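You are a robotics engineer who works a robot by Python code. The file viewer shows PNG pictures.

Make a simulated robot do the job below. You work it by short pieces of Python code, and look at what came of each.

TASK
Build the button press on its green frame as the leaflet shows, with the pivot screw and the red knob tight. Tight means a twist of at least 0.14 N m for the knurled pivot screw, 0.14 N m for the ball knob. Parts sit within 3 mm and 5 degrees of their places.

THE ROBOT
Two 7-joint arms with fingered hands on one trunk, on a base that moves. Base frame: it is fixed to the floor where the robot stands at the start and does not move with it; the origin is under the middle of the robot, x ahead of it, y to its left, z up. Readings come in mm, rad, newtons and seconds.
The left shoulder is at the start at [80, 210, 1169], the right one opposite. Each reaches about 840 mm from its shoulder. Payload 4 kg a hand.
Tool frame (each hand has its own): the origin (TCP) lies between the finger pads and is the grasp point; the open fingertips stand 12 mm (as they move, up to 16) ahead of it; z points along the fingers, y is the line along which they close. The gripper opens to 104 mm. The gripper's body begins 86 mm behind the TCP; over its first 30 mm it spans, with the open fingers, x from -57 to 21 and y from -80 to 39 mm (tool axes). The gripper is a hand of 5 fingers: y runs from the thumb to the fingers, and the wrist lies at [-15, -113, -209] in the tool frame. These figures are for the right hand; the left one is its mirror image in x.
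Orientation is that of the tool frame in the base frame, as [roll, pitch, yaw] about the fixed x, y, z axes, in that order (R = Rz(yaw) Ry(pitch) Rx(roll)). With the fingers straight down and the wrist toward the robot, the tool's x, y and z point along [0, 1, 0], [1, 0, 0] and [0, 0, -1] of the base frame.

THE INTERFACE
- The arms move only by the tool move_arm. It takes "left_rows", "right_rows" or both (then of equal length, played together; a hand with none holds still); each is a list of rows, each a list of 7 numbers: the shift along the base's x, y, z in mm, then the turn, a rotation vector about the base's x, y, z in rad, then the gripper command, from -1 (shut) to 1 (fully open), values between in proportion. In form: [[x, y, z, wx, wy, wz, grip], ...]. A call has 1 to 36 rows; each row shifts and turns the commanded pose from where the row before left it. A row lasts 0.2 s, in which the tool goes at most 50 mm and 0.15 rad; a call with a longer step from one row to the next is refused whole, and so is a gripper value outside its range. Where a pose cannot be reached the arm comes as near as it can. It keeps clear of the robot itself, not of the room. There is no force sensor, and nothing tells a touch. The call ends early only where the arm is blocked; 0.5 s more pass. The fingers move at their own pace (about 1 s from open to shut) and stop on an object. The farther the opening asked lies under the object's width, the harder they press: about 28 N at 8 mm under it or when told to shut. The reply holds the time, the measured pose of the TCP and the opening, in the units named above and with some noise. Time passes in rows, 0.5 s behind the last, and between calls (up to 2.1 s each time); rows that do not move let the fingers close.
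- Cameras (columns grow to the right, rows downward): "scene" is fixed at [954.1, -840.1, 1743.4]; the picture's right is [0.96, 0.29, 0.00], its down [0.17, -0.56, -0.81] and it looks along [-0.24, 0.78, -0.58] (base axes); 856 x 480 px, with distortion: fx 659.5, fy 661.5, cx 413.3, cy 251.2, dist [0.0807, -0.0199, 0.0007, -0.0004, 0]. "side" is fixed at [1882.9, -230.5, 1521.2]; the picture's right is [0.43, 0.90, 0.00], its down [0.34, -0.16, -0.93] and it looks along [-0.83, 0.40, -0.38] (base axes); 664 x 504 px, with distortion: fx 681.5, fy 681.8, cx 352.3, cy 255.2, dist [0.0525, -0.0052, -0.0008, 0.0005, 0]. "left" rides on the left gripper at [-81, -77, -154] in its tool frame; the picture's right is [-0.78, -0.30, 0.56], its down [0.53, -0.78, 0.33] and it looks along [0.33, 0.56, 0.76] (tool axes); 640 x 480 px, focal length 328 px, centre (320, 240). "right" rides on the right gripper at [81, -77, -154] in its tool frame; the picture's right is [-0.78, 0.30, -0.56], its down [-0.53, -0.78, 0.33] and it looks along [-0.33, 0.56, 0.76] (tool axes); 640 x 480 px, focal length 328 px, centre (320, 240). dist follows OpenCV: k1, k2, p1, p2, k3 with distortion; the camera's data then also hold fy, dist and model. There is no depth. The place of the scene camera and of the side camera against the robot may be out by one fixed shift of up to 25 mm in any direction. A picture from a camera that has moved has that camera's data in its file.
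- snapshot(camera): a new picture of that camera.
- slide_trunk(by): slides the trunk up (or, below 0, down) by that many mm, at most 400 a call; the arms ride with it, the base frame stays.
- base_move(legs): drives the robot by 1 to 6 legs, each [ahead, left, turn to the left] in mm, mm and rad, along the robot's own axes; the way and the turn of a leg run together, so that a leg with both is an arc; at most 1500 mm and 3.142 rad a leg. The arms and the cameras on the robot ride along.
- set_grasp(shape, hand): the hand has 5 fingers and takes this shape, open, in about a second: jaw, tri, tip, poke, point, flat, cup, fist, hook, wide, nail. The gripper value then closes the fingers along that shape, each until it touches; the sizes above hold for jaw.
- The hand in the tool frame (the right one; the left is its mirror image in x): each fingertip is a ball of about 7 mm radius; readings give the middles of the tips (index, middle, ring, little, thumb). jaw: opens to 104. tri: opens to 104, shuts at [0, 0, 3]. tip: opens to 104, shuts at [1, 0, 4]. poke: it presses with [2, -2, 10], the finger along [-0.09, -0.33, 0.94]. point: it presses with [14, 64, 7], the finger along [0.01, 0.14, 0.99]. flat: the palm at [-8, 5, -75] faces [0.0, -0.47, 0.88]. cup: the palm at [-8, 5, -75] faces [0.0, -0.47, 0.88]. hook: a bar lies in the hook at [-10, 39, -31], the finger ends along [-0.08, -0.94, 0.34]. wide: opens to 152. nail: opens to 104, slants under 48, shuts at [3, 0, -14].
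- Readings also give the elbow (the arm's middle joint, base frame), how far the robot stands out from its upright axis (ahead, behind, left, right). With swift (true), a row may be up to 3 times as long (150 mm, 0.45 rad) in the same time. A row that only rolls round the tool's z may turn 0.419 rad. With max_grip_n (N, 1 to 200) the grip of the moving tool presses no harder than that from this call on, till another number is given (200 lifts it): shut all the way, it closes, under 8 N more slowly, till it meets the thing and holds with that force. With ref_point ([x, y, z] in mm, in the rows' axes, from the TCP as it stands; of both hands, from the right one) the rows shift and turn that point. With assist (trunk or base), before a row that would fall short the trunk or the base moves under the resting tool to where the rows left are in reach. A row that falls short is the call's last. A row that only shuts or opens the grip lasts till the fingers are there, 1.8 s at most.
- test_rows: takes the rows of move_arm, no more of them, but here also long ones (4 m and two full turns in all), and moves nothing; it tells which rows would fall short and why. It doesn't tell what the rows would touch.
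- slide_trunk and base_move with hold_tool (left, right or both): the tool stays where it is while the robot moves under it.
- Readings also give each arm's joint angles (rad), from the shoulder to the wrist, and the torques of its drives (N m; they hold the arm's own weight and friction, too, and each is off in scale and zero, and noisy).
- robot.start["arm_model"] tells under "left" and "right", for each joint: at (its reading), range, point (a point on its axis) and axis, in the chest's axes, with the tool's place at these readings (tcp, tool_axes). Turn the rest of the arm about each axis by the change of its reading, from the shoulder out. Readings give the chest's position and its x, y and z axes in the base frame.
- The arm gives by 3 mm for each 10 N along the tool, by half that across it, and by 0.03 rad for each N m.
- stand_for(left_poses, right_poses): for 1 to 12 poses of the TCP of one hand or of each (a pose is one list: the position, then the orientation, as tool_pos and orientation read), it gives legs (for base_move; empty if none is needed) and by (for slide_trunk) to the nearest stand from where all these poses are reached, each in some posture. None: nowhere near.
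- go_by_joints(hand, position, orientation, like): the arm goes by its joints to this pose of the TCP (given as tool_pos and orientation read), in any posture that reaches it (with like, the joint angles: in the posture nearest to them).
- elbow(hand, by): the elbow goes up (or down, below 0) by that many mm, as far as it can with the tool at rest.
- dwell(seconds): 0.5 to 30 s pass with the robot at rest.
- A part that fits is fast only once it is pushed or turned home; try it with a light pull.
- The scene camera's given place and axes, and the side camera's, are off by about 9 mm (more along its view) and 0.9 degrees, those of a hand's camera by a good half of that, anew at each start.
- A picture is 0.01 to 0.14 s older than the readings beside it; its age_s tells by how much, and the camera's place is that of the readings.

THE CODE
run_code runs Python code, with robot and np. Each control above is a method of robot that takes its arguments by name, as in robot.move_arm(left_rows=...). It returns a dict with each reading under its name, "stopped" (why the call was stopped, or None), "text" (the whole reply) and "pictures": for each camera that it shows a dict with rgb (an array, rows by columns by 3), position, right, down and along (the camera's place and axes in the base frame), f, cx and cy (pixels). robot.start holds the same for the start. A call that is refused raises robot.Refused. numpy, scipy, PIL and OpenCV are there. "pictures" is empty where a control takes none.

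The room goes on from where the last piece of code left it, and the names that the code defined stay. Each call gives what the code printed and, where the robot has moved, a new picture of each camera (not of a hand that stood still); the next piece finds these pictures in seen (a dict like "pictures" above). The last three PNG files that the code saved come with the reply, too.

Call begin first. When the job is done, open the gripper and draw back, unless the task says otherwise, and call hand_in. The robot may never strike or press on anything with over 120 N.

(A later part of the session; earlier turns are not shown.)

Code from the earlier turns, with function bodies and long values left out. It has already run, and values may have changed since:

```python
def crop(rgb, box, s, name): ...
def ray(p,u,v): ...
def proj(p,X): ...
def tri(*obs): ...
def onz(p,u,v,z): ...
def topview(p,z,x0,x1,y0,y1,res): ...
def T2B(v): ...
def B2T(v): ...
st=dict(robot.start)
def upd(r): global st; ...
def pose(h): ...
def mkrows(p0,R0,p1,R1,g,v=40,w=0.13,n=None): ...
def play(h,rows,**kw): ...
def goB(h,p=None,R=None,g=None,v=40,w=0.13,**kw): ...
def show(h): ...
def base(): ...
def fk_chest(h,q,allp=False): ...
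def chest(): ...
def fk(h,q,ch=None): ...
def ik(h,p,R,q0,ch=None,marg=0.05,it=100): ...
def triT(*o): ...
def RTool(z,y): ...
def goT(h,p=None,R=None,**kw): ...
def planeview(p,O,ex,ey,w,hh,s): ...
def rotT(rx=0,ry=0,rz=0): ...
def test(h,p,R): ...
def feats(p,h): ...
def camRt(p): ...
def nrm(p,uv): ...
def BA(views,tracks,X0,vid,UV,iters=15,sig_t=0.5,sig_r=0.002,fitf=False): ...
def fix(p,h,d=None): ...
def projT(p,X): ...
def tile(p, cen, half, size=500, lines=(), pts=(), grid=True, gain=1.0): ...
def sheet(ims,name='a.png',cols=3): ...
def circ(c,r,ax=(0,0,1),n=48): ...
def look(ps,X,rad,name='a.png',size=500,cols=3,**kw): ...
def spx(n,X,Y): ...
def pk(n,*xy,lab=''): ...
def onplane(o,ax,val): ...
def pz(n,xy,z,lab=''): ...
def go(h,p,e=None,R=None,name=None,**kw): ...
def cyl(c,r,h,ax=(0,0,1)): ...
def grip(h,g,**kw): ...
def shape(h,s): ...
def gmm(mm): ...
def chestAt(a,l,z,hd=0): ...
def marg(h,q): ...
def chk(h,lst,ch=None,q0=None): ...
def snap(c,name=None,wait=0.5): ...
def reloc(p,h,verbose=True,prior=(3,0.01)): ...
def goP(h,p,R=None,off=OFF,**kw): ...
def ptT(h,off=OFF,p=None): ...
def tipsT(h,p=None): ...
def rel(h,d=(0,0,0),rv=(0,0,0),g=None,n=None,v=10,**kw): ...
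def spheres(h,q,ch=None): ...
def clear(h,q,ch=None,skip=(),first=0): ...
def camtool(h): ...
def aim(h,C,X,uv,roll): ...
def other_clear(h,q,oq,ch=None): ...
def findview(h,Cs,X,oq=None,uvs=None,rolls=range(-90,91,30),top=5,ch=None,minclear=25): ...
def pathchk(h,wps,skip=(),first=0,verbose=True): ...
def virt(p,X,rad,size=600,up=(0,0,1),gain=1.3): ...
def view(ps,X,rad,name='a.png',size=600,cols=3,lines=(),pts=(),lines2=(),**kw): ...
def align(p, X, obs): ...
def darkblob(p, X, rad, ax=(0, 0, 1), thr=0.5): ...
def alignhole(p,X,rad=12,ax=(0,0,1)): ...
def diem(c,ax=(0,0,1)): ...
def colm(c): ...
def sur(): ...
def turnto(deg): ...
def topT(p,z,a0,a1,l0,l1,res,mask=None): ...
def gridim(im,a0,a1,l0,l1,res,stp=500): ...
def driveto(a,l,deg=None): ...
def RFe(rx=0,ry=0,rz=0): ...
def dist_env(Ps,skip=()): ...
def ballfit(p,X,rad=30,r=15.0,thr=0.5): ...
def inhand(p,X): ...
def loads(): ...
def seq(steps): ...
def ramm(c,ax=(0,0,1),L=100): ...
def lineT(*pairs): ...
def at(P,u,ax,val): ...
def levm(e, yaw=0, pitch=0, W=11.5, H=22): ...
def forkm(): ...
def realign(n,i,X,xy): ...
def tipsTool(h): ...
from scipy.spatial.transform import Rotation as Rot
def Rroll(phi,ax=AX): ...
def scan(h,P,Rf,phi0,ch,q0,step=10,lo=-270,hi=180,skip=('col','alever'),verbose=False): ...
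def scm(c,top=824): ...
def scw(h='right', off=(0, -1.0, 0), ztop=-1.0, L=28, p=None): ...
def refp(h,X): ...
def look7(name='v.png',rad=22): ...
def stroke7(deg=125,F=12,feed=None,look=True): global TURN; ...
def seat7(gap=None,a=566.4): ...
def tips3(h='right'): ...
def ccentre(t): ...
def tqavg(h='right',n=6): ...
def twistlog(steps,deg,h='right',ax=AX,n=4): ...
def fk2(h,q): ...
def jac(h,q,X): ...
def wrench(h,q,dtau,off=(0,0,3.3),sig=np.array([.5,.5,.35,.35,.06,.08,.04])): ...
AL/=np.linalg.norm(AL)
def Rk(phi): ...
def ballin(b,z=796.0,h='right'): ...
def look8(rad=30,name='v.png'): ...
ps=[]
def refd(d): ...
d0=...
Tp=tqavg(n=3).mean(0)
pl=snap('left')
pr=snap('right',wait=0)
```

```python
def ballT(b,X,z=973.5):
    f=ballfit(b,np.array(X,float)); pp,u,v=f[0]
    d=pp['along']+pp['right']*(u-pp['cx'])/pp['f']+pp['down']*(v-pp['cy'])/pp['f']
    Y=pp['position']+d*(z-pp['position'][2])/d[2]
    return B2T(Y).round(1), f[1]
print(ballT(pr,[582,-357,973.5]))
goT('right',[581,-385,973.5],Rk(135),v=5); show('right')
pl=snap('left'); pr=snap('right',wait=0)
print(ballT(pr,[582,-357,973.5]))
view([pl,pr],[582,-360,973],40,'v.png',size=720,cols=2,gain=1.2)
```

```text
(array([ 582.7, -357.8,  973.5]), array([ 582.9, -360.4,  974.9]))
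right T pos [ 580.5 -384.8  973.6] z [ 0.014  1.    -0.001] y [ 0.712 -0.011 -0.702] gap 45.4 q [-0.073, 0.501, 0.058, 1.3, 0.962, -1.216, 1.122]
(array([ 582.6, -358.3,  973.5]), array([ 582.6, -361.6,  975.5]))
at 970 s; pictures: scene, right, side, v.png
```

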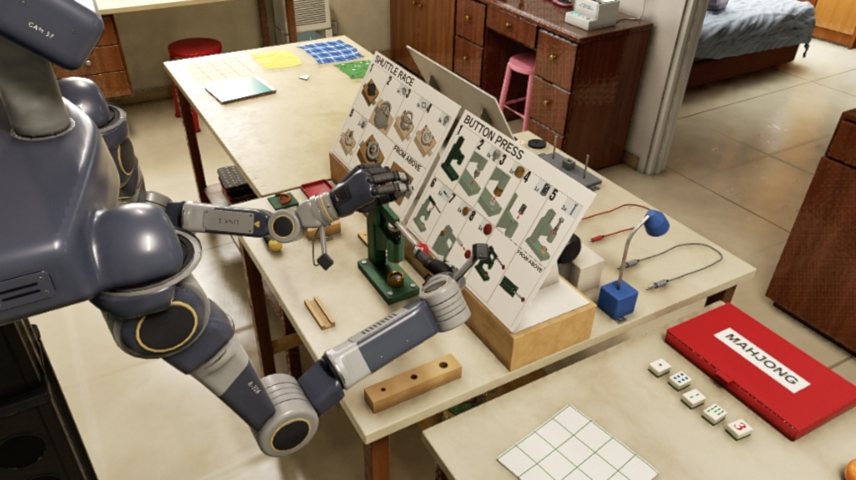

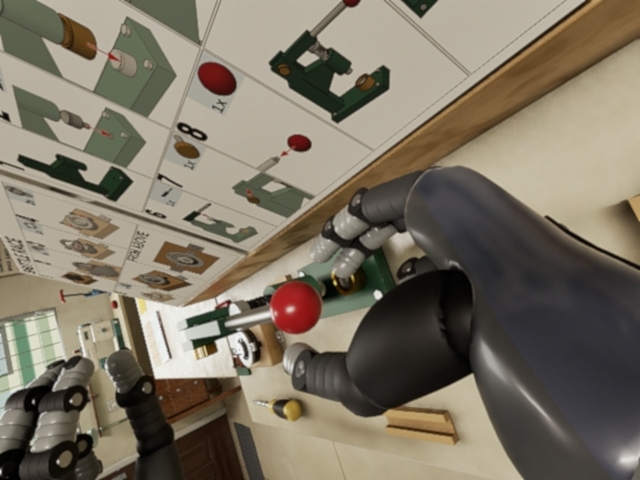

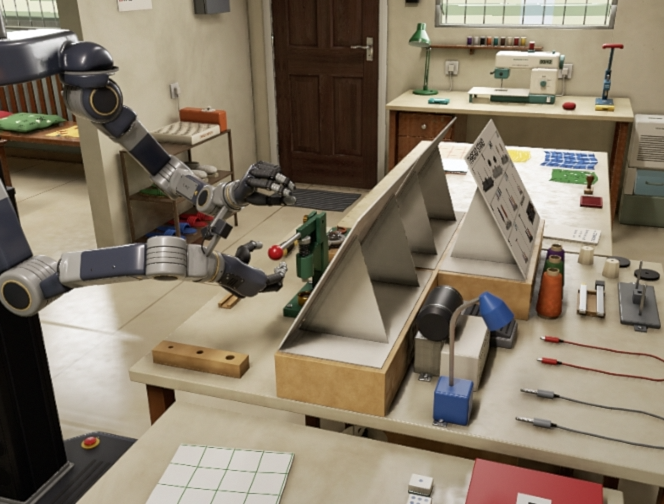

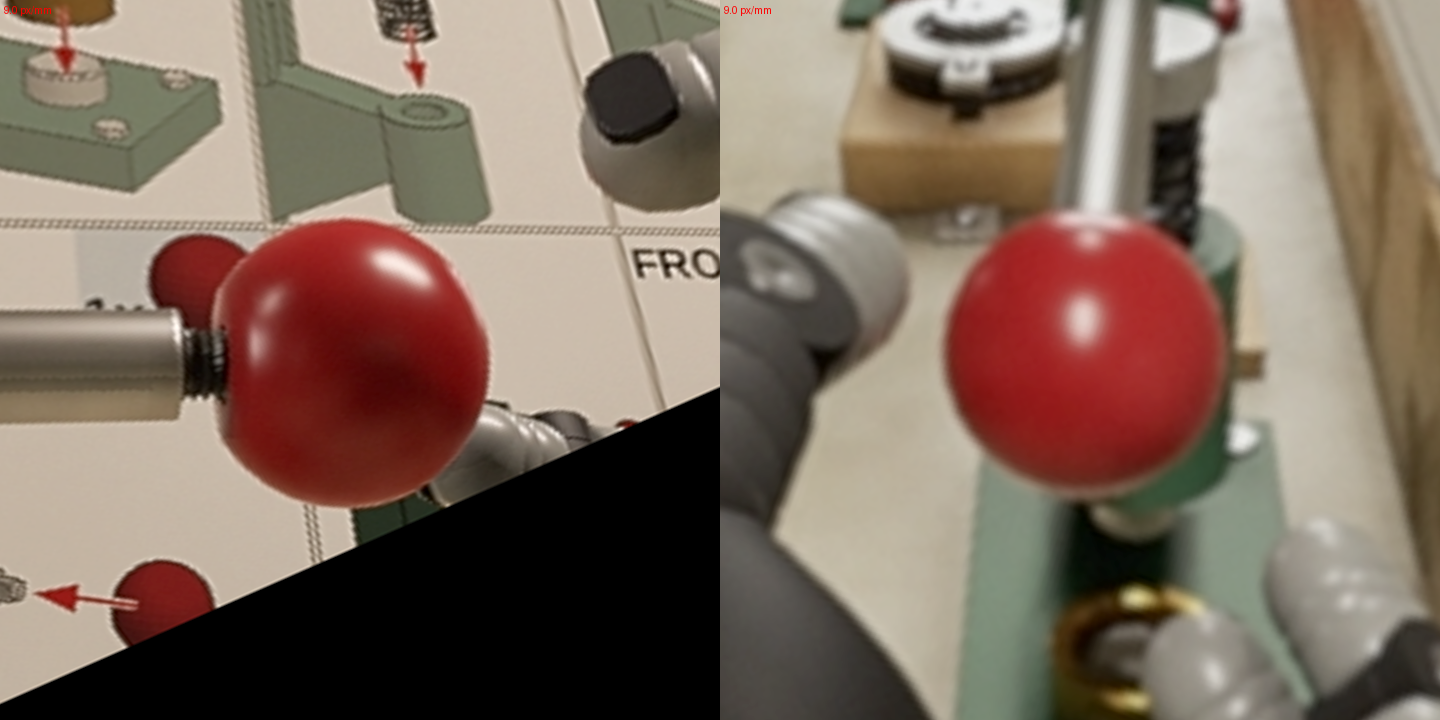

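```python
goT('right',[581.4,-361.6,973.4],None,v=5); show('right')
pr=snap('right'); print(ballin(pr))
grip('right',gmm(35),max_grip_n=4)
grip('right',-1,max_grip_n=4); print(tips3().tolist(),ccentre(tips3()))
grip('right',-1,max_grip_n=7); print(tips3().tolist(),ccentre(tips3()))
pr=snap('right'); print(ballin(pr)); show('right')
rel('right',(0,0,1.0),n=1)
rel('right',(12.5,0,0),v=2.5)
rel('right',(0,0,-1.0),n=1)
pl=snap('left'); pr=snap('right',wait=0); show('right'); print(ballin(pr),tips3().tolist(),st['right_joint torques'])
view([pl,pr],[594,-350,973],35,'v.png',size=720,cols=2,gain=1.2)
view([pr],[594,-240,973],50,'v2.png',size=720,cols=2,gain=1.4)
```

```text
right T pos [ 580.9 -359.8  971.9] z [ 0.014  1.    -0.001] y [ 0.712 -0.011 -0.702] gap 45.4 q [-0.12, 0.506, 0.04, 1.29, 0.942, -1.164, 1.155]
(array([2.55, 0.33, 3.3 ]), array([ 3.7, -0.8,  1. ]))
[[9.1, 20.8, 4.0], [-8.8, 19.5, 4.4], [0.5, -20.8, 3.0]] (array([1.56483516, 0.66880811]), np.float64(21.49519936649405))
[[9.5, 19.0, 4.2], [-7.1, 19.4, 4.0], [-0.1, -19.9, 2.7]] (array([0.74999538, 0.52480834]), np.float64(20.442487318826316))
(array([2.88, 0.67, 3.3 ]), array([2.8, 0.7, 3.4]))
right T pos [ 580.5 -361.6  973.3] z [ 0.013  1.    -0.002] y [ 0.711 -0.01  -0.703] gap 23.6 q [-0.12, 0.506, 0.042, 1.29, 0.942, -1.164, 1.155]
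right T pos [ 593.1 -361.4  973.3] z [ 0.012  1.    -0.   ] y [ 0.711 -0.009 -0.703] gap 23.2 q [-0.117, 0.548, 0.044, 1.23, 0.949, -1.159, 1.134]
(array([1.87, 0.64, 3.3 ]), array([2.2, 0.3, 2.5])) [[9.5, 19.0, 4.2], [-7.1, 19.4, 4.0], [-0.1, -19.9, 2.7]] [0.03, 16.47, 0.89, 4.22, 0.9, 0.67, -0.07]
at 978 s; pictures: scene, right, side, v.png, v2.png
```

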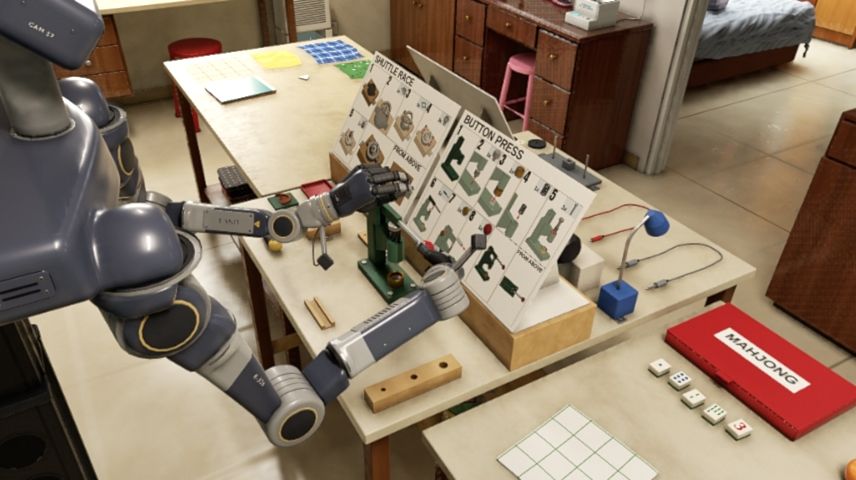

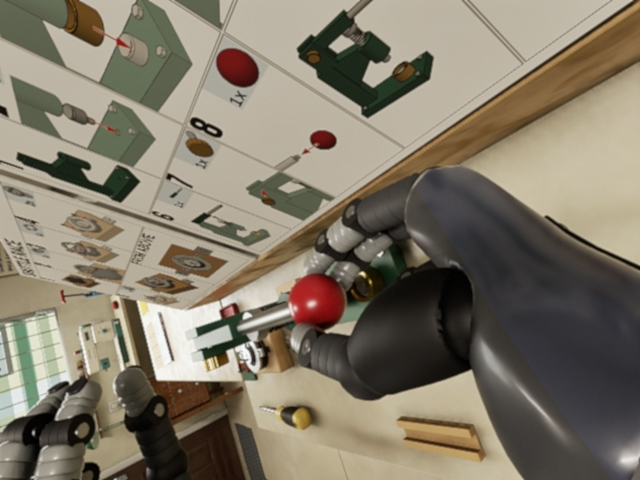

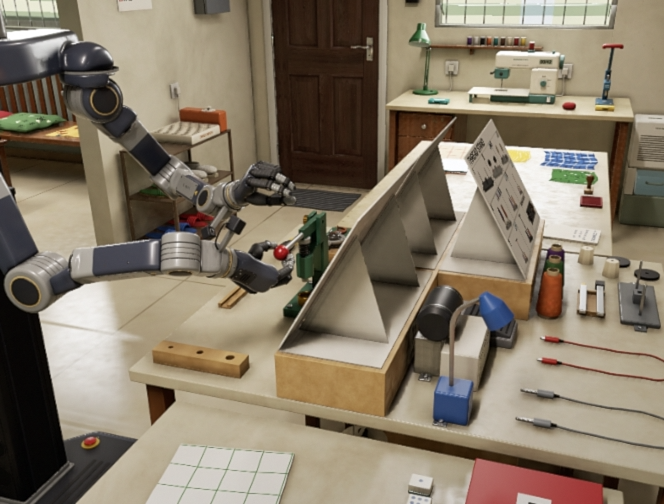

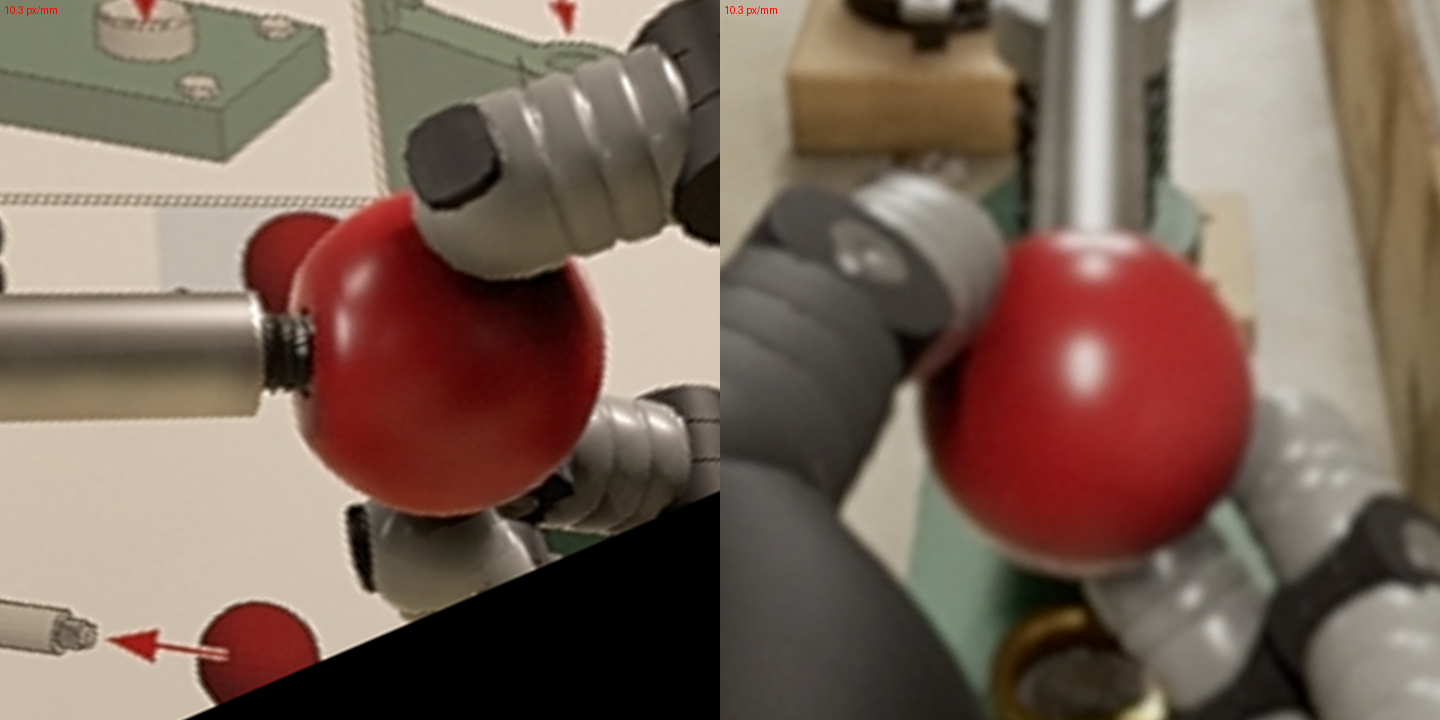

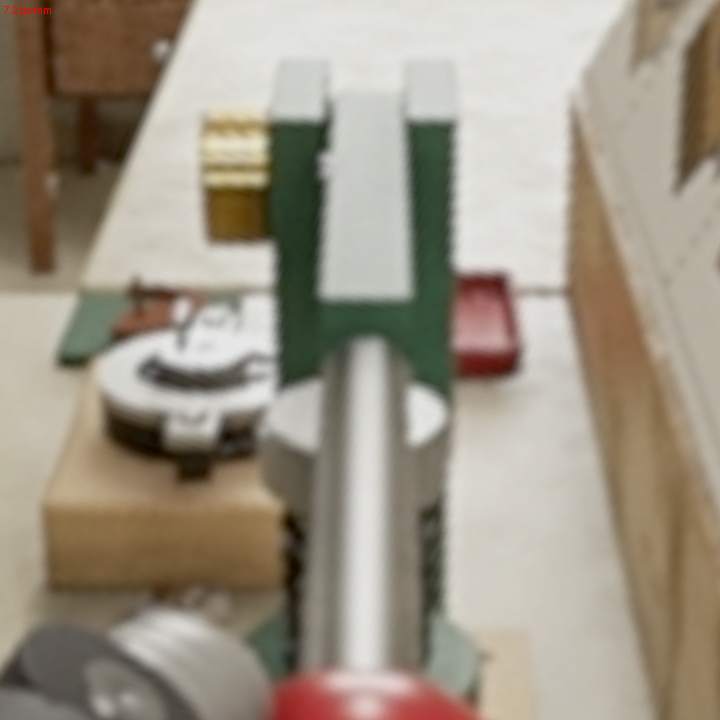

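```python
rel('right',AL*0.3,rv=AL*np.radians(45),n=7)
print(tips3().tolist(),ccentre(tips3())); show('right')
grip('right',gmm(30)); grip('right',gmm(40))
rel('right',(0,0,0),rv=-AL*np.radians(125),n=16); show('right')
KT=150.
def seat8(adv):
    p=B2T(st['right_tool_pos'])
    tgt=np.array([594.0,-361.6+adv,973.8])
    d=tgt-p; d[[0,2]]*=0.7
    if np.abs(d).max()>0.4: rel('right',d,n=1)
seat8(0.4)
pl=snap('left'); pr=snap('right',wait=0); show('right'); print(ballin(pr))
view([pl,pr],[594,-355,973],35,'v.png',size=720,cols=2,gain=1.2)
```

```text
[[9.5, 19.0, 4.2], [-7.1, 19.4, 4.0], [0.7, -20.4, 3.2]] (array([0.74392603, 0.27293023]), np.float64(20.672976894059694))
right T pos [ 593.1 -361.   971.6] z [0.012 1.    0.003] y [ 0.005  0.003 -1.   ] gap 23.5 q [-0.099, 0.852, 0.052, 0.894, 0.885, -1.613, 1.747]
right T pos [ 593.3 -361.7  973.3] z [ 0.014  1.    -0.001] y [ 0.816 -0.011  0.578] gap 39.2 q [-0.216, 0.571, 0.297, 0.719, 1.958, -1.169, -1.037]
right T pos [ 592.7 -361.1  972.2] z [ 0.016  1.    -0.005] y [ 0.818 -0.01   0.575] gap 39.2 q [-0.218, 0.572, 0.297, 0.716, 1.957, -1.168, -1.037]
(array([0.47, 1.66, 3.3 ]), array([0.5, 1.5, 3.1]))
at 987 s; pictures: scene, right, side, v.png
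```

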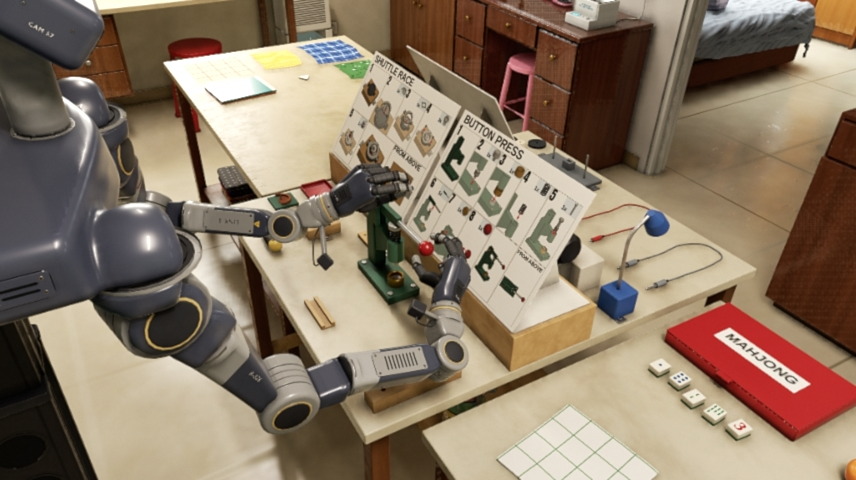

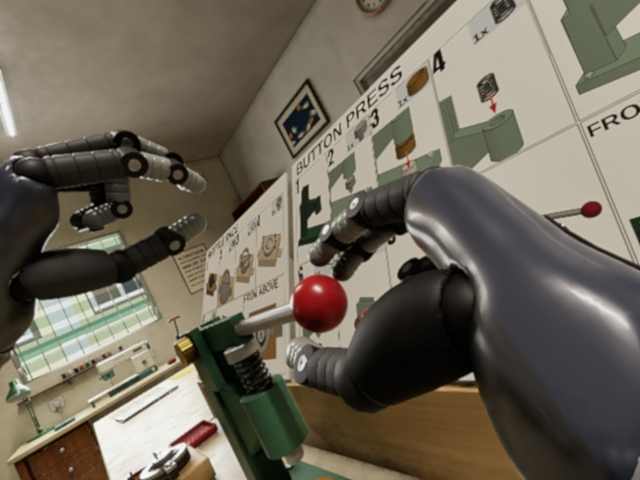

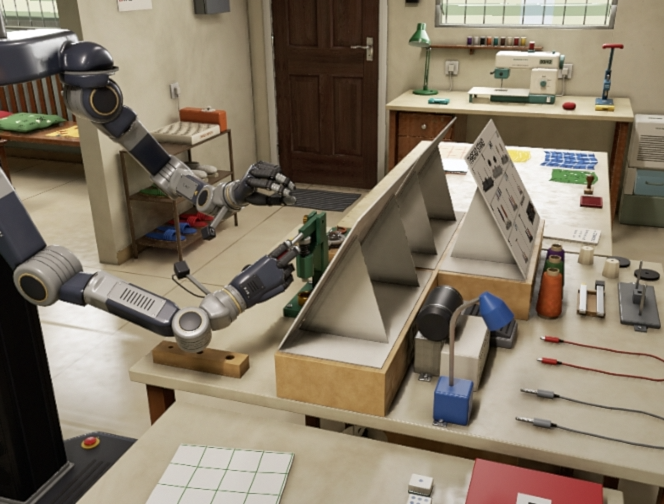

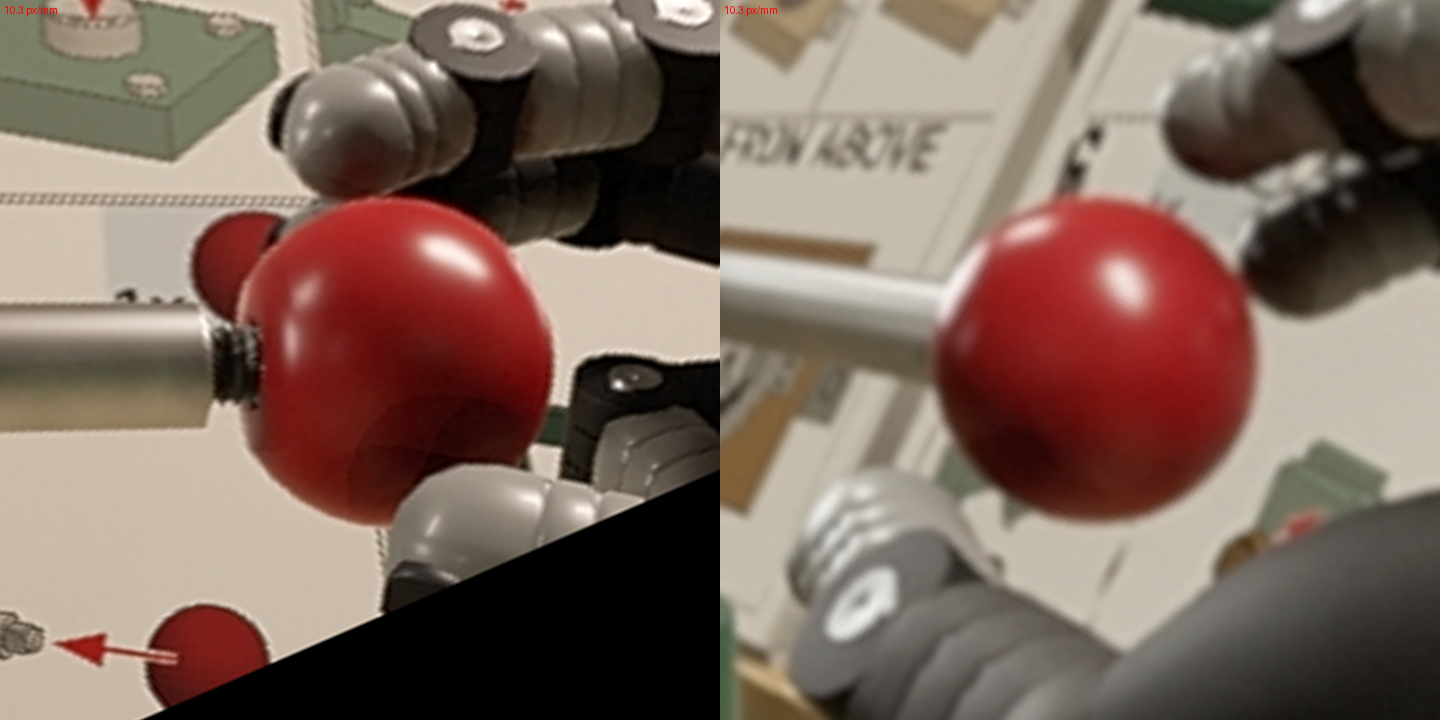

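```python
ADV=0.4
def stroke8(deg=125,F=7):
    global KT,ADV
    seat8(ADV)
    pr=snap('right',wait=0); bi=ballin(pr)[0]
    if abs(bi[0]-1)>2.0 or abs(bi[1]-0.8)>2.5:
        P,R=pose('right'); d=B2T(R@np.array([bi[0]-1,bi[1]-0.8,0]))
        print('  recentre',bi,d.round(1))
        if np.abs(d).max()>6: return None
        rel('right',d,n=2)
    grip('right',-1,max_grip_n=F)
    t0=tips3()
    rel('right',AL*1.25*deg/360,rv=AL*np.radians(deg),n=int(np.ceil(np.radians(deg)/0.11)))
    t1=tips3(); tq=st['right_joint torques']; p1=B2T(st['right_tool_pos']); s=st['stopped']
    grip('right',gmm(40))
    rel('right',(0,0,0),rv=-AL*np.radians(deg),n=int(np.ceil(np.radians(deg)/0.13)))
    KT+=deg; ADV+=1.25*deg/360
    print('turn',KT,'ball',bi,'tips',t0.tolist(),'->',t1.tolist(),'tq',tq[1],tq[4:],'p',p1.round(1),s,st['stopped'])
    p=snap('left')
    return p,(abs(t1[2,0])>3 or abs(t1[0,1]-t1[1,1])>4)
ps=[]
for k in range(3):
    r=stroke8()
    if r is None: break
    ps.append(r[0])
    if r[1]: break
view(ps,[594,-350,973],22,'v.png',size=520,cols=3,gain=1.2)
```

```text
turn 275.0 ball [-0.85 -1.34  3.3 ] tips [[9.2, 15.6, 3.8], [-8.4, 18.4, 4.0], [0.3, -21.9, 3.0]] -> [[7.9, 15.9, 3.3], [-8.4, 18.4, 4.0], [0.3, -21.9, 3.0]] tq 20.41 [0.98, 0.16, -0.09] p [ 595.8 -361.1  975.8] None None
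  recentre [ 0.66 -2.54  3.3 ] [-2.5  0.  -2.2]
turn 400.0 ball [ 0.66 -2.54  3.3 ] tips [[7.6, 20.8, 4.0], [-9.6, 20.0, 4.1], [-0.3, -20.7, 2.7]] -> [[9.4, 19.4, 4.1], [-8.7, 18.4, 3.7], [-0.3, -20.7, 2.7]] tq 18.19 [0.48, 0.23, -0.06] p [ 590.  -360.5  971.1] None None
turn 525.0 ball [ 0.8 -0.2  3.3] tips [[9.0, 19.6, 4.5], [-8.1, 19.5, 3.9], [0.3, -21.8, 3.2]] -> [[9.2, 18.4, 4.1], [-9.6, 18.4, 3.9], [0.3, -21.8, 3.2]] tq 18.83 [0.76, 0.11, -0.1] p [ 591.5 -359.9  973.6] None None
at 1024 s; pictures: scene, side, v.png
```

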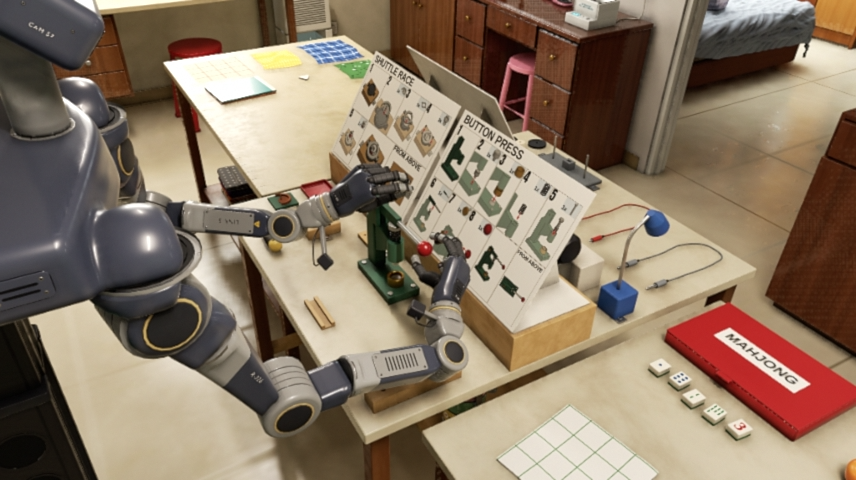

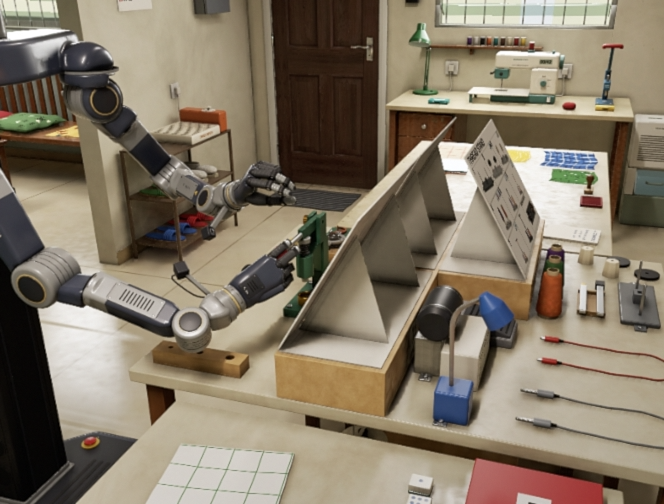

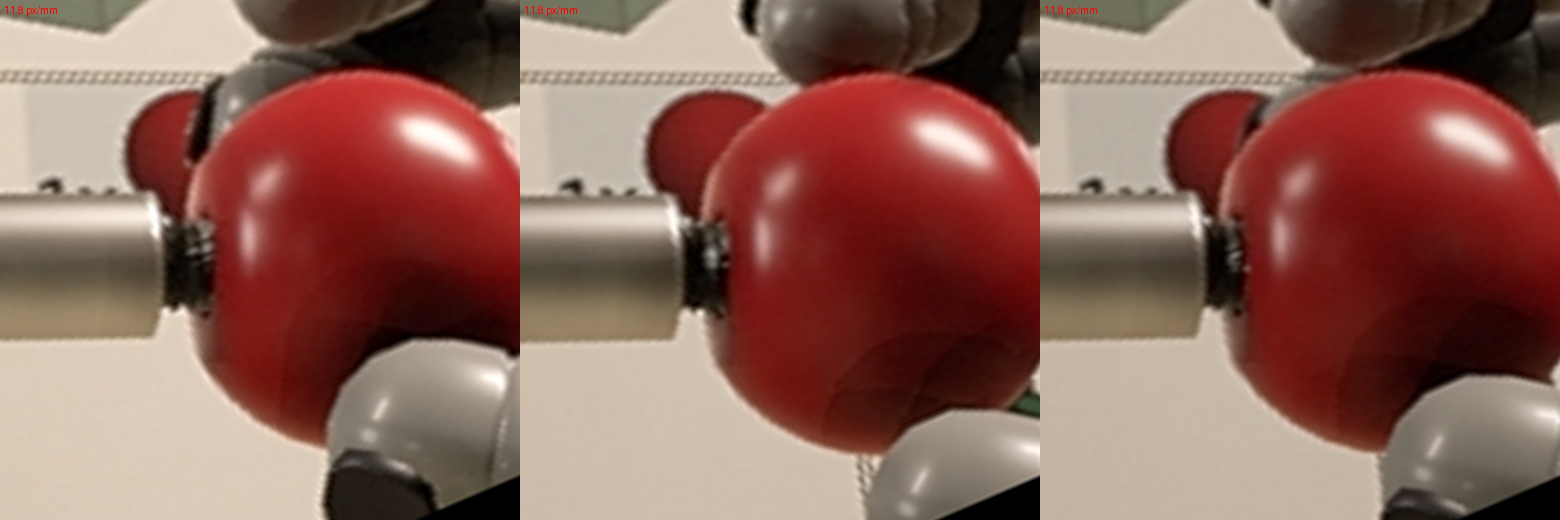

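```python
def stroke8(deg=125,F=7):
    global KT,ADV
    p=B2T(st['right_tool_pos']); dl=(-361.6+ADV-p[1])
    if abs(dl)>0.8: rel('right',AL*dl*0.7,n=1)
    for it in range(2):
        pr=snap('right',wait=0.5); bi=ballin(pr)[0]
        if abs(bi[0]-1)>1.5 or abs(bi[1]-0.8)>2.0:
            P,R=pose('right'); d=B2T(R@np.array([bi[0]-1,bi[1]-0.8,0]))
            print('  recentre',bi,d.round(1))
            if np.abs(d).max()>7: return None
            rel('right',d*0.8,n=2)
        else: break
    grip('right',-1,max_grip_n=F)
    t0=tips3(); p=B2T(st['right_tool_pos'])
    da=np.clip((593.5-p[0])*0.5,-2,2)
    rel('right',AL*1.25*deg/360+[da,0,0],rv=AL*np.radians(deg),n=int(np.ceil(np.radians(deg)/0.11)))
    t1=tips3(); tq=st['right_joint torques']; p1=B2T(st['right_tool_pos']); s=st['stopped']
    grip('right',gmm(40))
    rel('right',(0,0,0),rv=-AL*np.radians(deg),n=int(np.ceil(np.radians(deg)/0.13)))
    KT+=deg; ADV+=1.25*deg/360
    print('turn',KT,'ball',bi,'tips',t0.tolist(),'->',t1.tolist(),'tq',tq[1],tq[4:],'p',p1.round(1),s,st['stopped'])
    p=snap('left')
    return p,(abs(t1[2,0])>3 or abs(t1[0,1]-t1[1,1])>4)
ps=[]
for k in range(4):
    r=stroke8()
    if r is None: break
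    ps.append(r[0])
    if r[1]: break
view(ps,[594,-346,973],16,'v.png',size=390,cols=4,gain=1.2)
```

```text
turn 650.0 ball [-0.18  0.36  3.3 ] tips [[8.9, 17.9, 3.7], [-7.8, 19.1, 4.6], [0.2, -21.9, 2.9]] -> [[8.9, 17.9, 3.7], [-7.8, 19.1, 4.6], [-1.8, -22.4, 2.7]] tq 19.77 [1.0, 0.11, -0.04] p [ 593.  -359.9  971.7] None None
turn 775.0 ball [ 1.84 -0.52  3.3 ] tips [[8.9, 17.7, 4.2], [-8.8, 16.1, 3.5], [0.6, -24.9, 3.6]] -> [[9.3, 16.0, 3.7], [-8.8, 16.1, 3.5], [1.0, -23.2, 3.1]] tq 19.56 [0.98, 0.31, -0.02] p [ 591.8 -360.   971.7] None None
  recentre [-0.79 -0.47  3.3 ] [ 0.  -0.  -2.2]
turn 900.0 ball [1.2  1.77 3.3 ] tips [[8.7, 18.1, 4.5], [-9.4, 17.6, 4.1], [0.1, -22.4, 2.6]] -> [[9.2, 16.4, 5.1], [-9.3, 18.2, 2.4], [0.1, -22.4, 2.6]] tq 18.95 [0.66, 0.15, 0.05] p [ 593.4 -358.9  970.9] None None
turn 1025.0 ball [2.33 0.98 3.3 ] tips [[8.0, 20.0, 3.7], [-8.3, 19.3, 4.5], [0.4, -20.7, 3.0]] -> [[8.0, 20.0, 3.7], [-8.3, 19.3, 4.5], [0.1, -21.4, 3.4]] tq 18.06 [0.61, 0.15, -0.03] p [ 593.6 -359.3  970.2] None None
at 1074 s; pictures: scene, side, v.png
```

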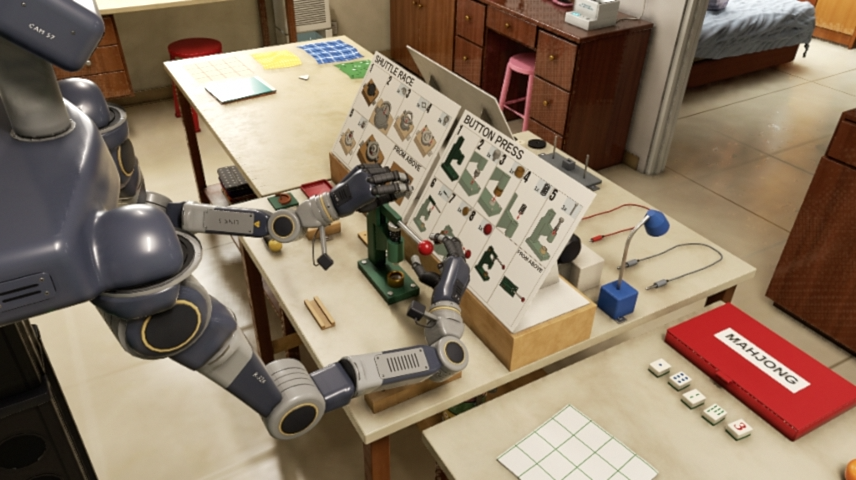

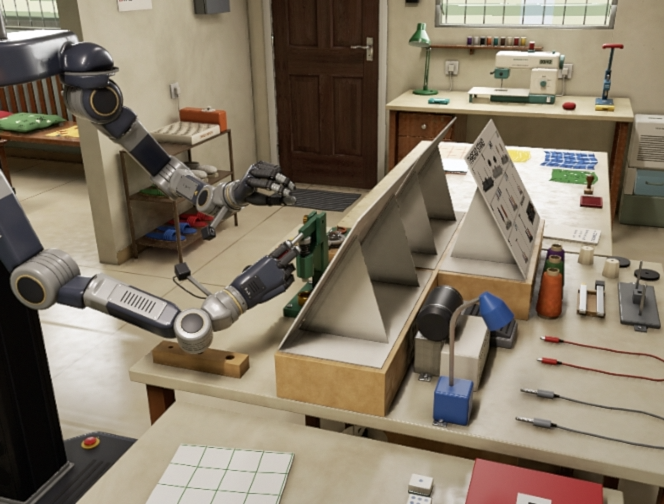

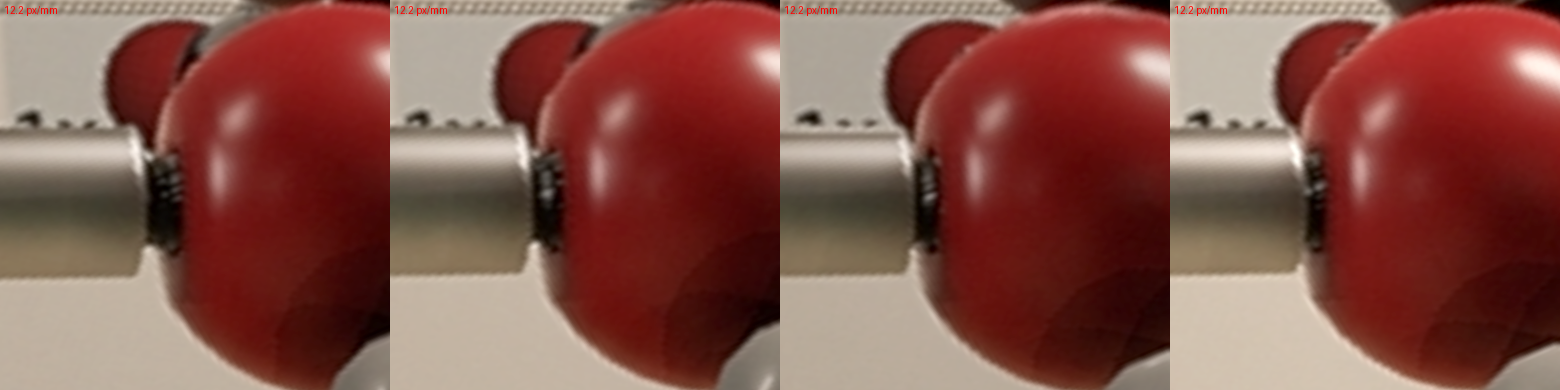

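```python
def centre8():
    p=B2T(st['right_tool_pos']); dl=(-361.6+ADV-p[1])
    if abs(dl)>0.8: rel('right',AL*dl*0.7,n=1)
    for it in range(3):
        pr=snap('right',wait=0.5); bi=ballin(pr)[0]
        if abs(bi[0]-1)>1.3 or abs(bi[1]-0.8)>1.8:
            P,R=pose('right'); d=B2T(R@np.array([bi[0]-1,bi[1]-0.8,0]))
            print('  recentre',bi,d.round(1))
            if np.abs(d).max()>7: return None
            rel('right',d*0.8,n=2)
        else: break
    return bi
def stroke8b(F=9,n=6,deg=21):
    global KT,ADV
    bi=centre8()
    if bi is None: return None
    grip('right',-1,max_grip_n=F)
    t0=tips3(); done=0; hit=False; log=[]
    for i in range(n):
        rel('right',AL*0.1,rv=AL*np.radians(deg),n=4); done+=deg
        t=tips3(); log.append((t[2,0],round(t[0,1]-t[1,1],1),st['right_joint torques'][6]))
        if t[2,0]<-2.8 or abs(t[0,1]-t[1,1])>4.5 or st['right_joint torques'][6]>0.16: hit=True; break
    p1=B2T(st['right_tool_pos'])
    grip('right',gmm(40))
    rel('right',(0,0,0),rv=-AL*np.radians(done),n=int(np.ceil(np.radians(done)/0.13)))
    KT+=done; ADV+=1.25*done/360
    print('turn',KT,'ball',bi,[(float(a),float(b),c) for a,b,c in log],p1.round(1),hit)
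    return snap('left'),hit
ps=[]
for k in range(4):
    r=stroke8b()
    if r is None: break
    ps.append(r[0])
    if r[1]: break
view(ps,[594,-346,973],16,'v.png',size=390,cols=4,gain=1.2)
```

```text
turn 1151.0 ball [0.56 1.75 3.3 ] [(0.0, 1.8, -0.07), (0.0, 1.8, -0.11), (0.0, 1.8, -0.16), (-1.8, 1.3, -0.1), (-1.8, 1.3, 0.04), (-1.8, 0.5, 0.05)] [ 592.9 -358.6  970.5] False
turn 1277.0 ball [1.5  1.63 3.3 ] [(-1.1, -0.4, -0.21), (0.0, -0.4, -0.09), (0.0, -0.4, -0.06), (1.7, 0.9, -0.11), (0.5, -0.5, -0.03), (-1.3, -0.5, 0.04)] [ 594.  -358.5  971.8] False
turn 1403.0 ball [0.16 0.91 3.3 ] [(0.3, -0.5, -0.29), (0.3, -0.5, -0.16), (0.3, -0.5, -0.12), (1.4, 0.9, -0.12), (-0.2, -0.3, -0.03), (-0.2, -0.3, -0.06)] [ 593.5 -357.4  971. ] False
turn 1529.0 ball [0.8  1.76 3.3 ] [(0.2, 0.5, -0.21), (0.2, 0.5, -0.15), (0.1, 0.5, -0.16), (0.1, 0.9, -0.08), (-1.4, 0.2, 0.05), (-1.8, -1.1, 0.26)] [ 593.9 -356.1  970.3] True
at 1132 s; pictures: scene, side, v.png
```

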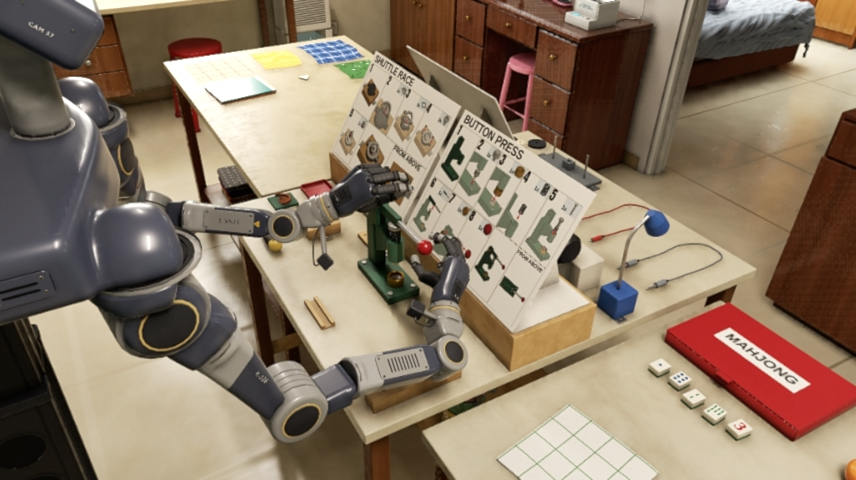

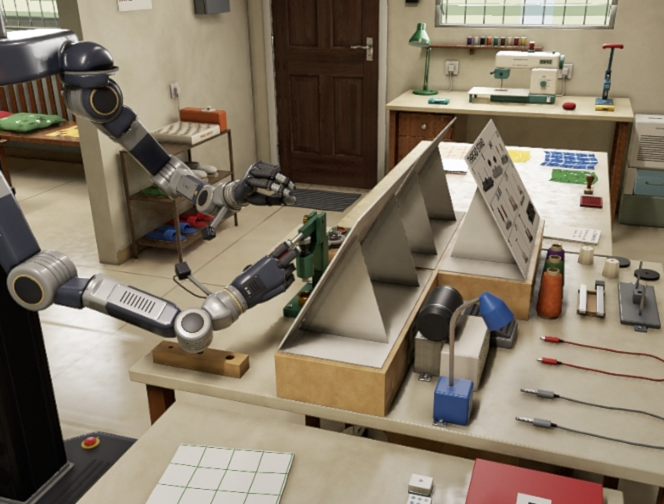

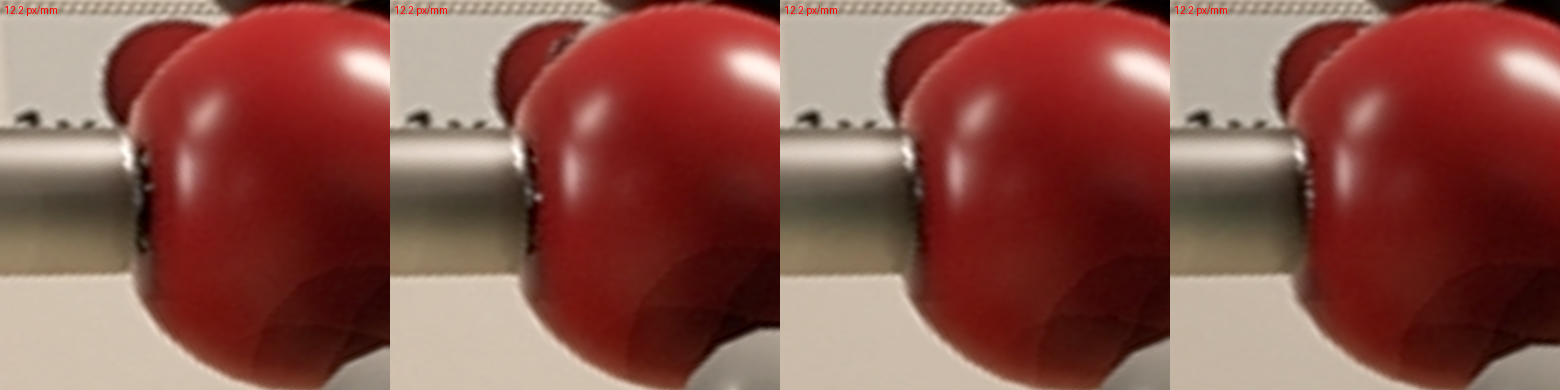

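```python
ADV=5.0
rel('right',(0,0,0),rv=AL*np.radians(65),n=9)
print(centre8()); show('right')
grip('right',-1,max_grip_n=6)
grip('right',-1,max_grip_n=15)
print(tips3().tolist(),ccentre(tips3()))
def twistlog8(steps,deg,chk=True):
    L=[]
    for i in range(steps):
        rel('right',(0,0,0),rv=AL*np.radians(deg),n=2)
        T=tqavg('right',4); t=tips3(); L.append((np.array(st['right_joint angles']),T.mean(0),t,B2T(st['right_tool_pos'])))
        if chk and (abs(t[2,0])>3.5 or abs(t[0,1]-t[1,1])>4.5): break
    return L
LA=twistlog8(6,5)
kk=snap('left')
grip('right',-1,max_grip_n=5); grip('right',gmm(32)); grip('right',gmm(40))
rel('right',(0,0,0),rv=-AL*np.radians(5*len(LA)+5),n=5)
rel('right',(0,0,0),rv=AL*np.radians(5),n=2)
LB=twistlog8(len(LA),5,False)
for a,b in zip(LA,LB):
    print(a[2].tolist(),a[3].round(1),(a[1]-b[1]).round(2),wrench('right',a[0],a[1]-b[1]))
pl=snap('left'); pr=snap('right',wait=0); show('right'); print(ballin(pr))
view([kk,pl],[594,-350,973],28,'v.png',size=600,cols=2,gain=1.2)
view([pr],[594,-240,973],50,'v2.png',size=720,cols=2,gain=1.4)
```

```text
recentre [ 2.71 -0.77  3.3 ] [-0.5  0.   2.3]
[1.78 1.13 3.3 ]
right T pos [ 592.6 -357.4  972.3] z [ 0.01   1.    -0.004] y [ 0.871 -0.011 -0.491] gap 39.5 q [0.117, 0.497, -0.342, 1.241, 1.201, -0.876, 0.887]
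[[8.6, 18.2, 3.6], [-9.2, 18.6, 4.8], [-0.4, -20.0, 3.1]] (array([-0.70825092,  0.23283399]), np.float64(20.23518198008354))
[[9.1, 17.3, 2.8], [-9.2, 18.6, 4.8], [-0.9, -20.0, 2.5]] [ 592.5 -357.1  972.9] [ 0.1  -1.39 -0.43 -0.58 -0.29 -0.28  0.02] (array([-1.7,  0.6, -0.2]), array([-0.01 ,  0.01 ,  0.082]), 0.064)
[[7.4, 18.5, 2.8], [-9.2, 18.6, 4.8], [-1.7, -19.2, 3.1]] [ 593.8 -356.2  973.1] [ 0.06 -2.45 -0.63 -0.89 -0.4  -0.56  0.1 ] (array([-2.8,  0.7, -0.5]), array([-0.013,  0.023,  0.214]), 0.064)
[[7.4, 18.5, 2.8], [-8.8, 18.4, 2.7], [-0.5, -20.3, 1.9]] [ 593.4 -356.1  973.1] [ 0.28 -2.11 -0.6  -0.91 -0.3  -0.36  0.2 ] (array([-1.6,  1.5,  0. ]), array([-0.001,  0.033,  0.276]), 0.063)
[[7.4, 18.5, 2.8], [-8.8, 18.4, 2.7], [-0.5, -20.3, 1.9]] [ 593.  -356.2  973.9] [ 0.44 -2.05 -0.33 -0.92 -0.4  -0.37  0.22] (array([-1.5,  1.7, -0.6]), array([-0.006,  0.024,  0.29 ]), 0.063)
[[8.0, 17.1, 3.6], [-8.8, 18.4, 2.7], [-0.5, -20.3, 1.9]] [ 593.2 -356.2  973.9] [ 0.53 -1.96 -0.37 -0.94 -0.44 -0.4   0.32] (array([-1.2,  2.1, -0.6]), array([-0.016,  0.016,  0.391]), 0.063)
[[9.4, 17.0, 3.1], [-8.8, 18.4, 2.7], [-1.9, -19.3, 2.0]] [ 593.2 -356.1  974. ] [ 0.03 -2.33 -0.96 -1.05 -0.31 -0.5   0.43] (array([-1. ,  2.5,  0.9]), array([-0.009,  0.023,  0.53 ]), 0.063)
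right T pos [ 594.5 -356.9  973.6] z [ 0.013  1.    -0.002] y [ 0.508 -0.008 -0.861] gap 39.7 q [0.131, 0.663, -0.389, 1.168, 1.091, -1.19, 1.471]
(array([-1.91,  0.64,  3.3 ]), array([-1.6,  0.4,  2.8]))
at 1178 s; pictures: scene, right, side, v.png, v2.png
```

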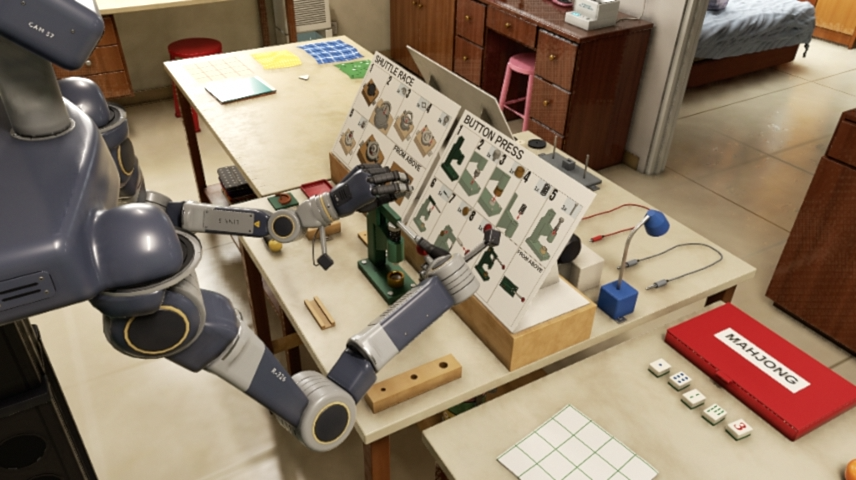

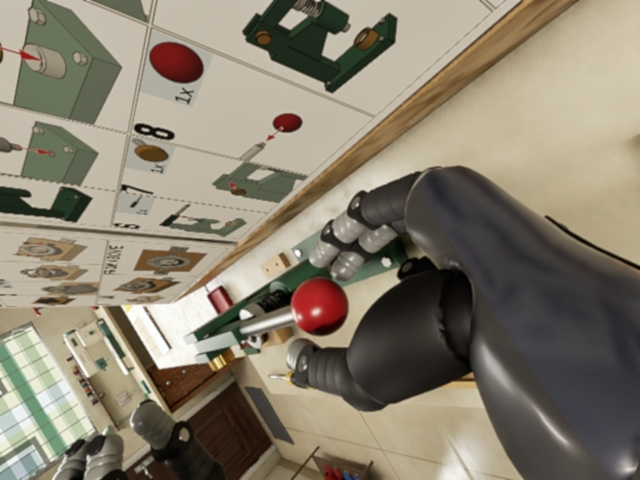

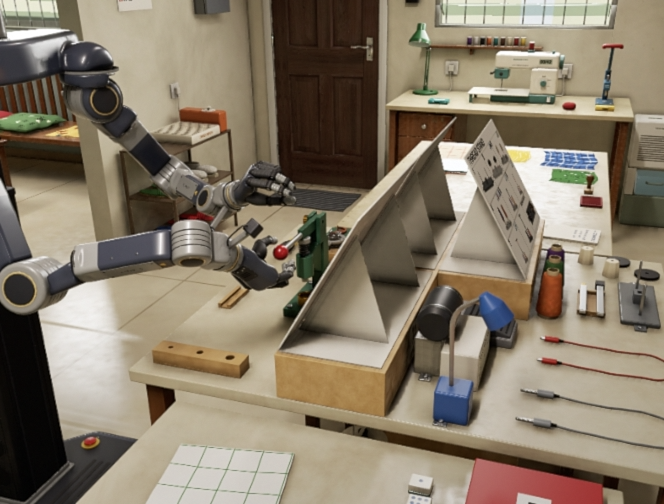

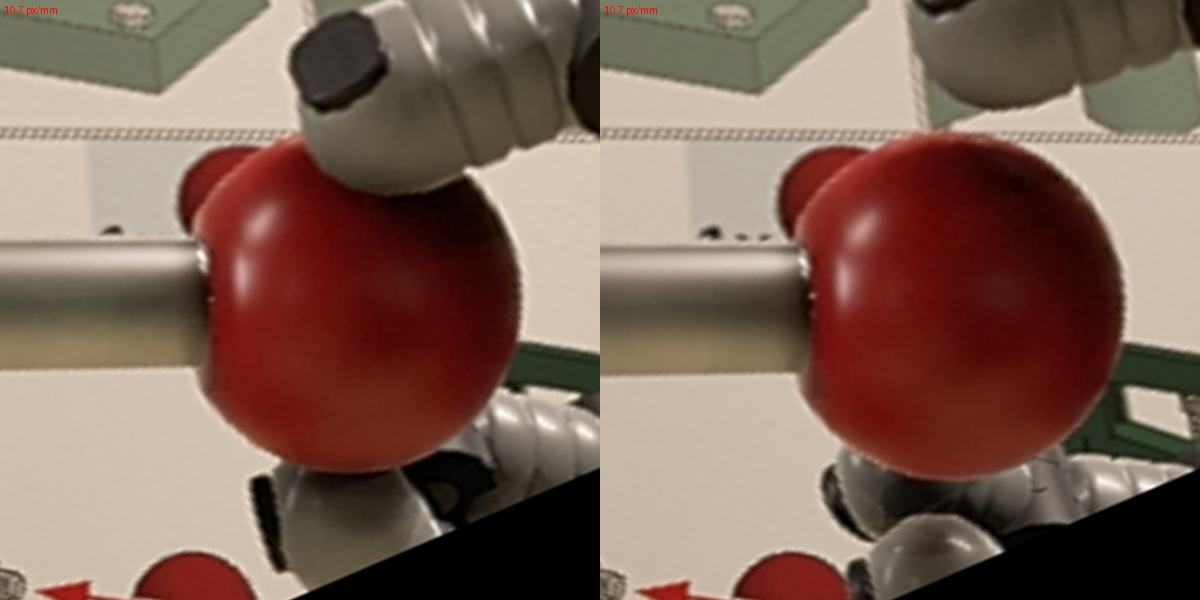

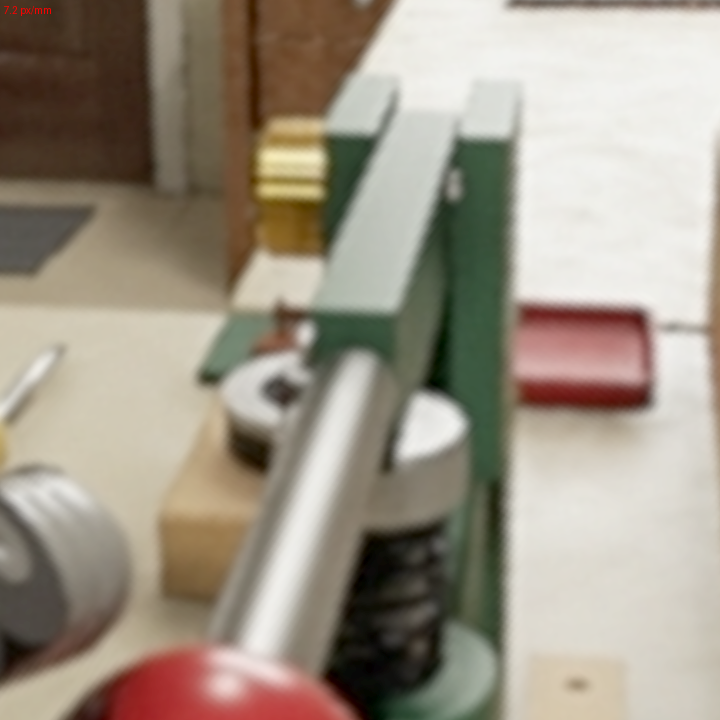

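```python
grip('right',gmm(50))
rel('right',-AL*40,v=8)
goT('right',[591,-400,985],Rk(133),v=8,w=0.1); show('right')
pr=snap('right'); pl=snap('left',wait=0)
print(B2T(pr['position']),ballT(pr,[593,-353,973.5]))
view([pr],[594,-260,960],85,'v2.png',size=1000,gain=1.3)
```

```text
right T pos [ 590.6 -400.6  985.9] z [ 0.012  1.    -0.001] y [ 0.732 -0.009 -0.681] gap 49.4 q [0.218, 0.557, -0.342, 1.278, 1.133, -1.124, 1.155]
[ 589.10688182 -545.7949003  1090.65942357] (array([ 590.5, -355.2,  973.5]), array([ 590.5, -353.4,  972.4]))
at 1182 s; pictures: scene, right, side, v2.png
```

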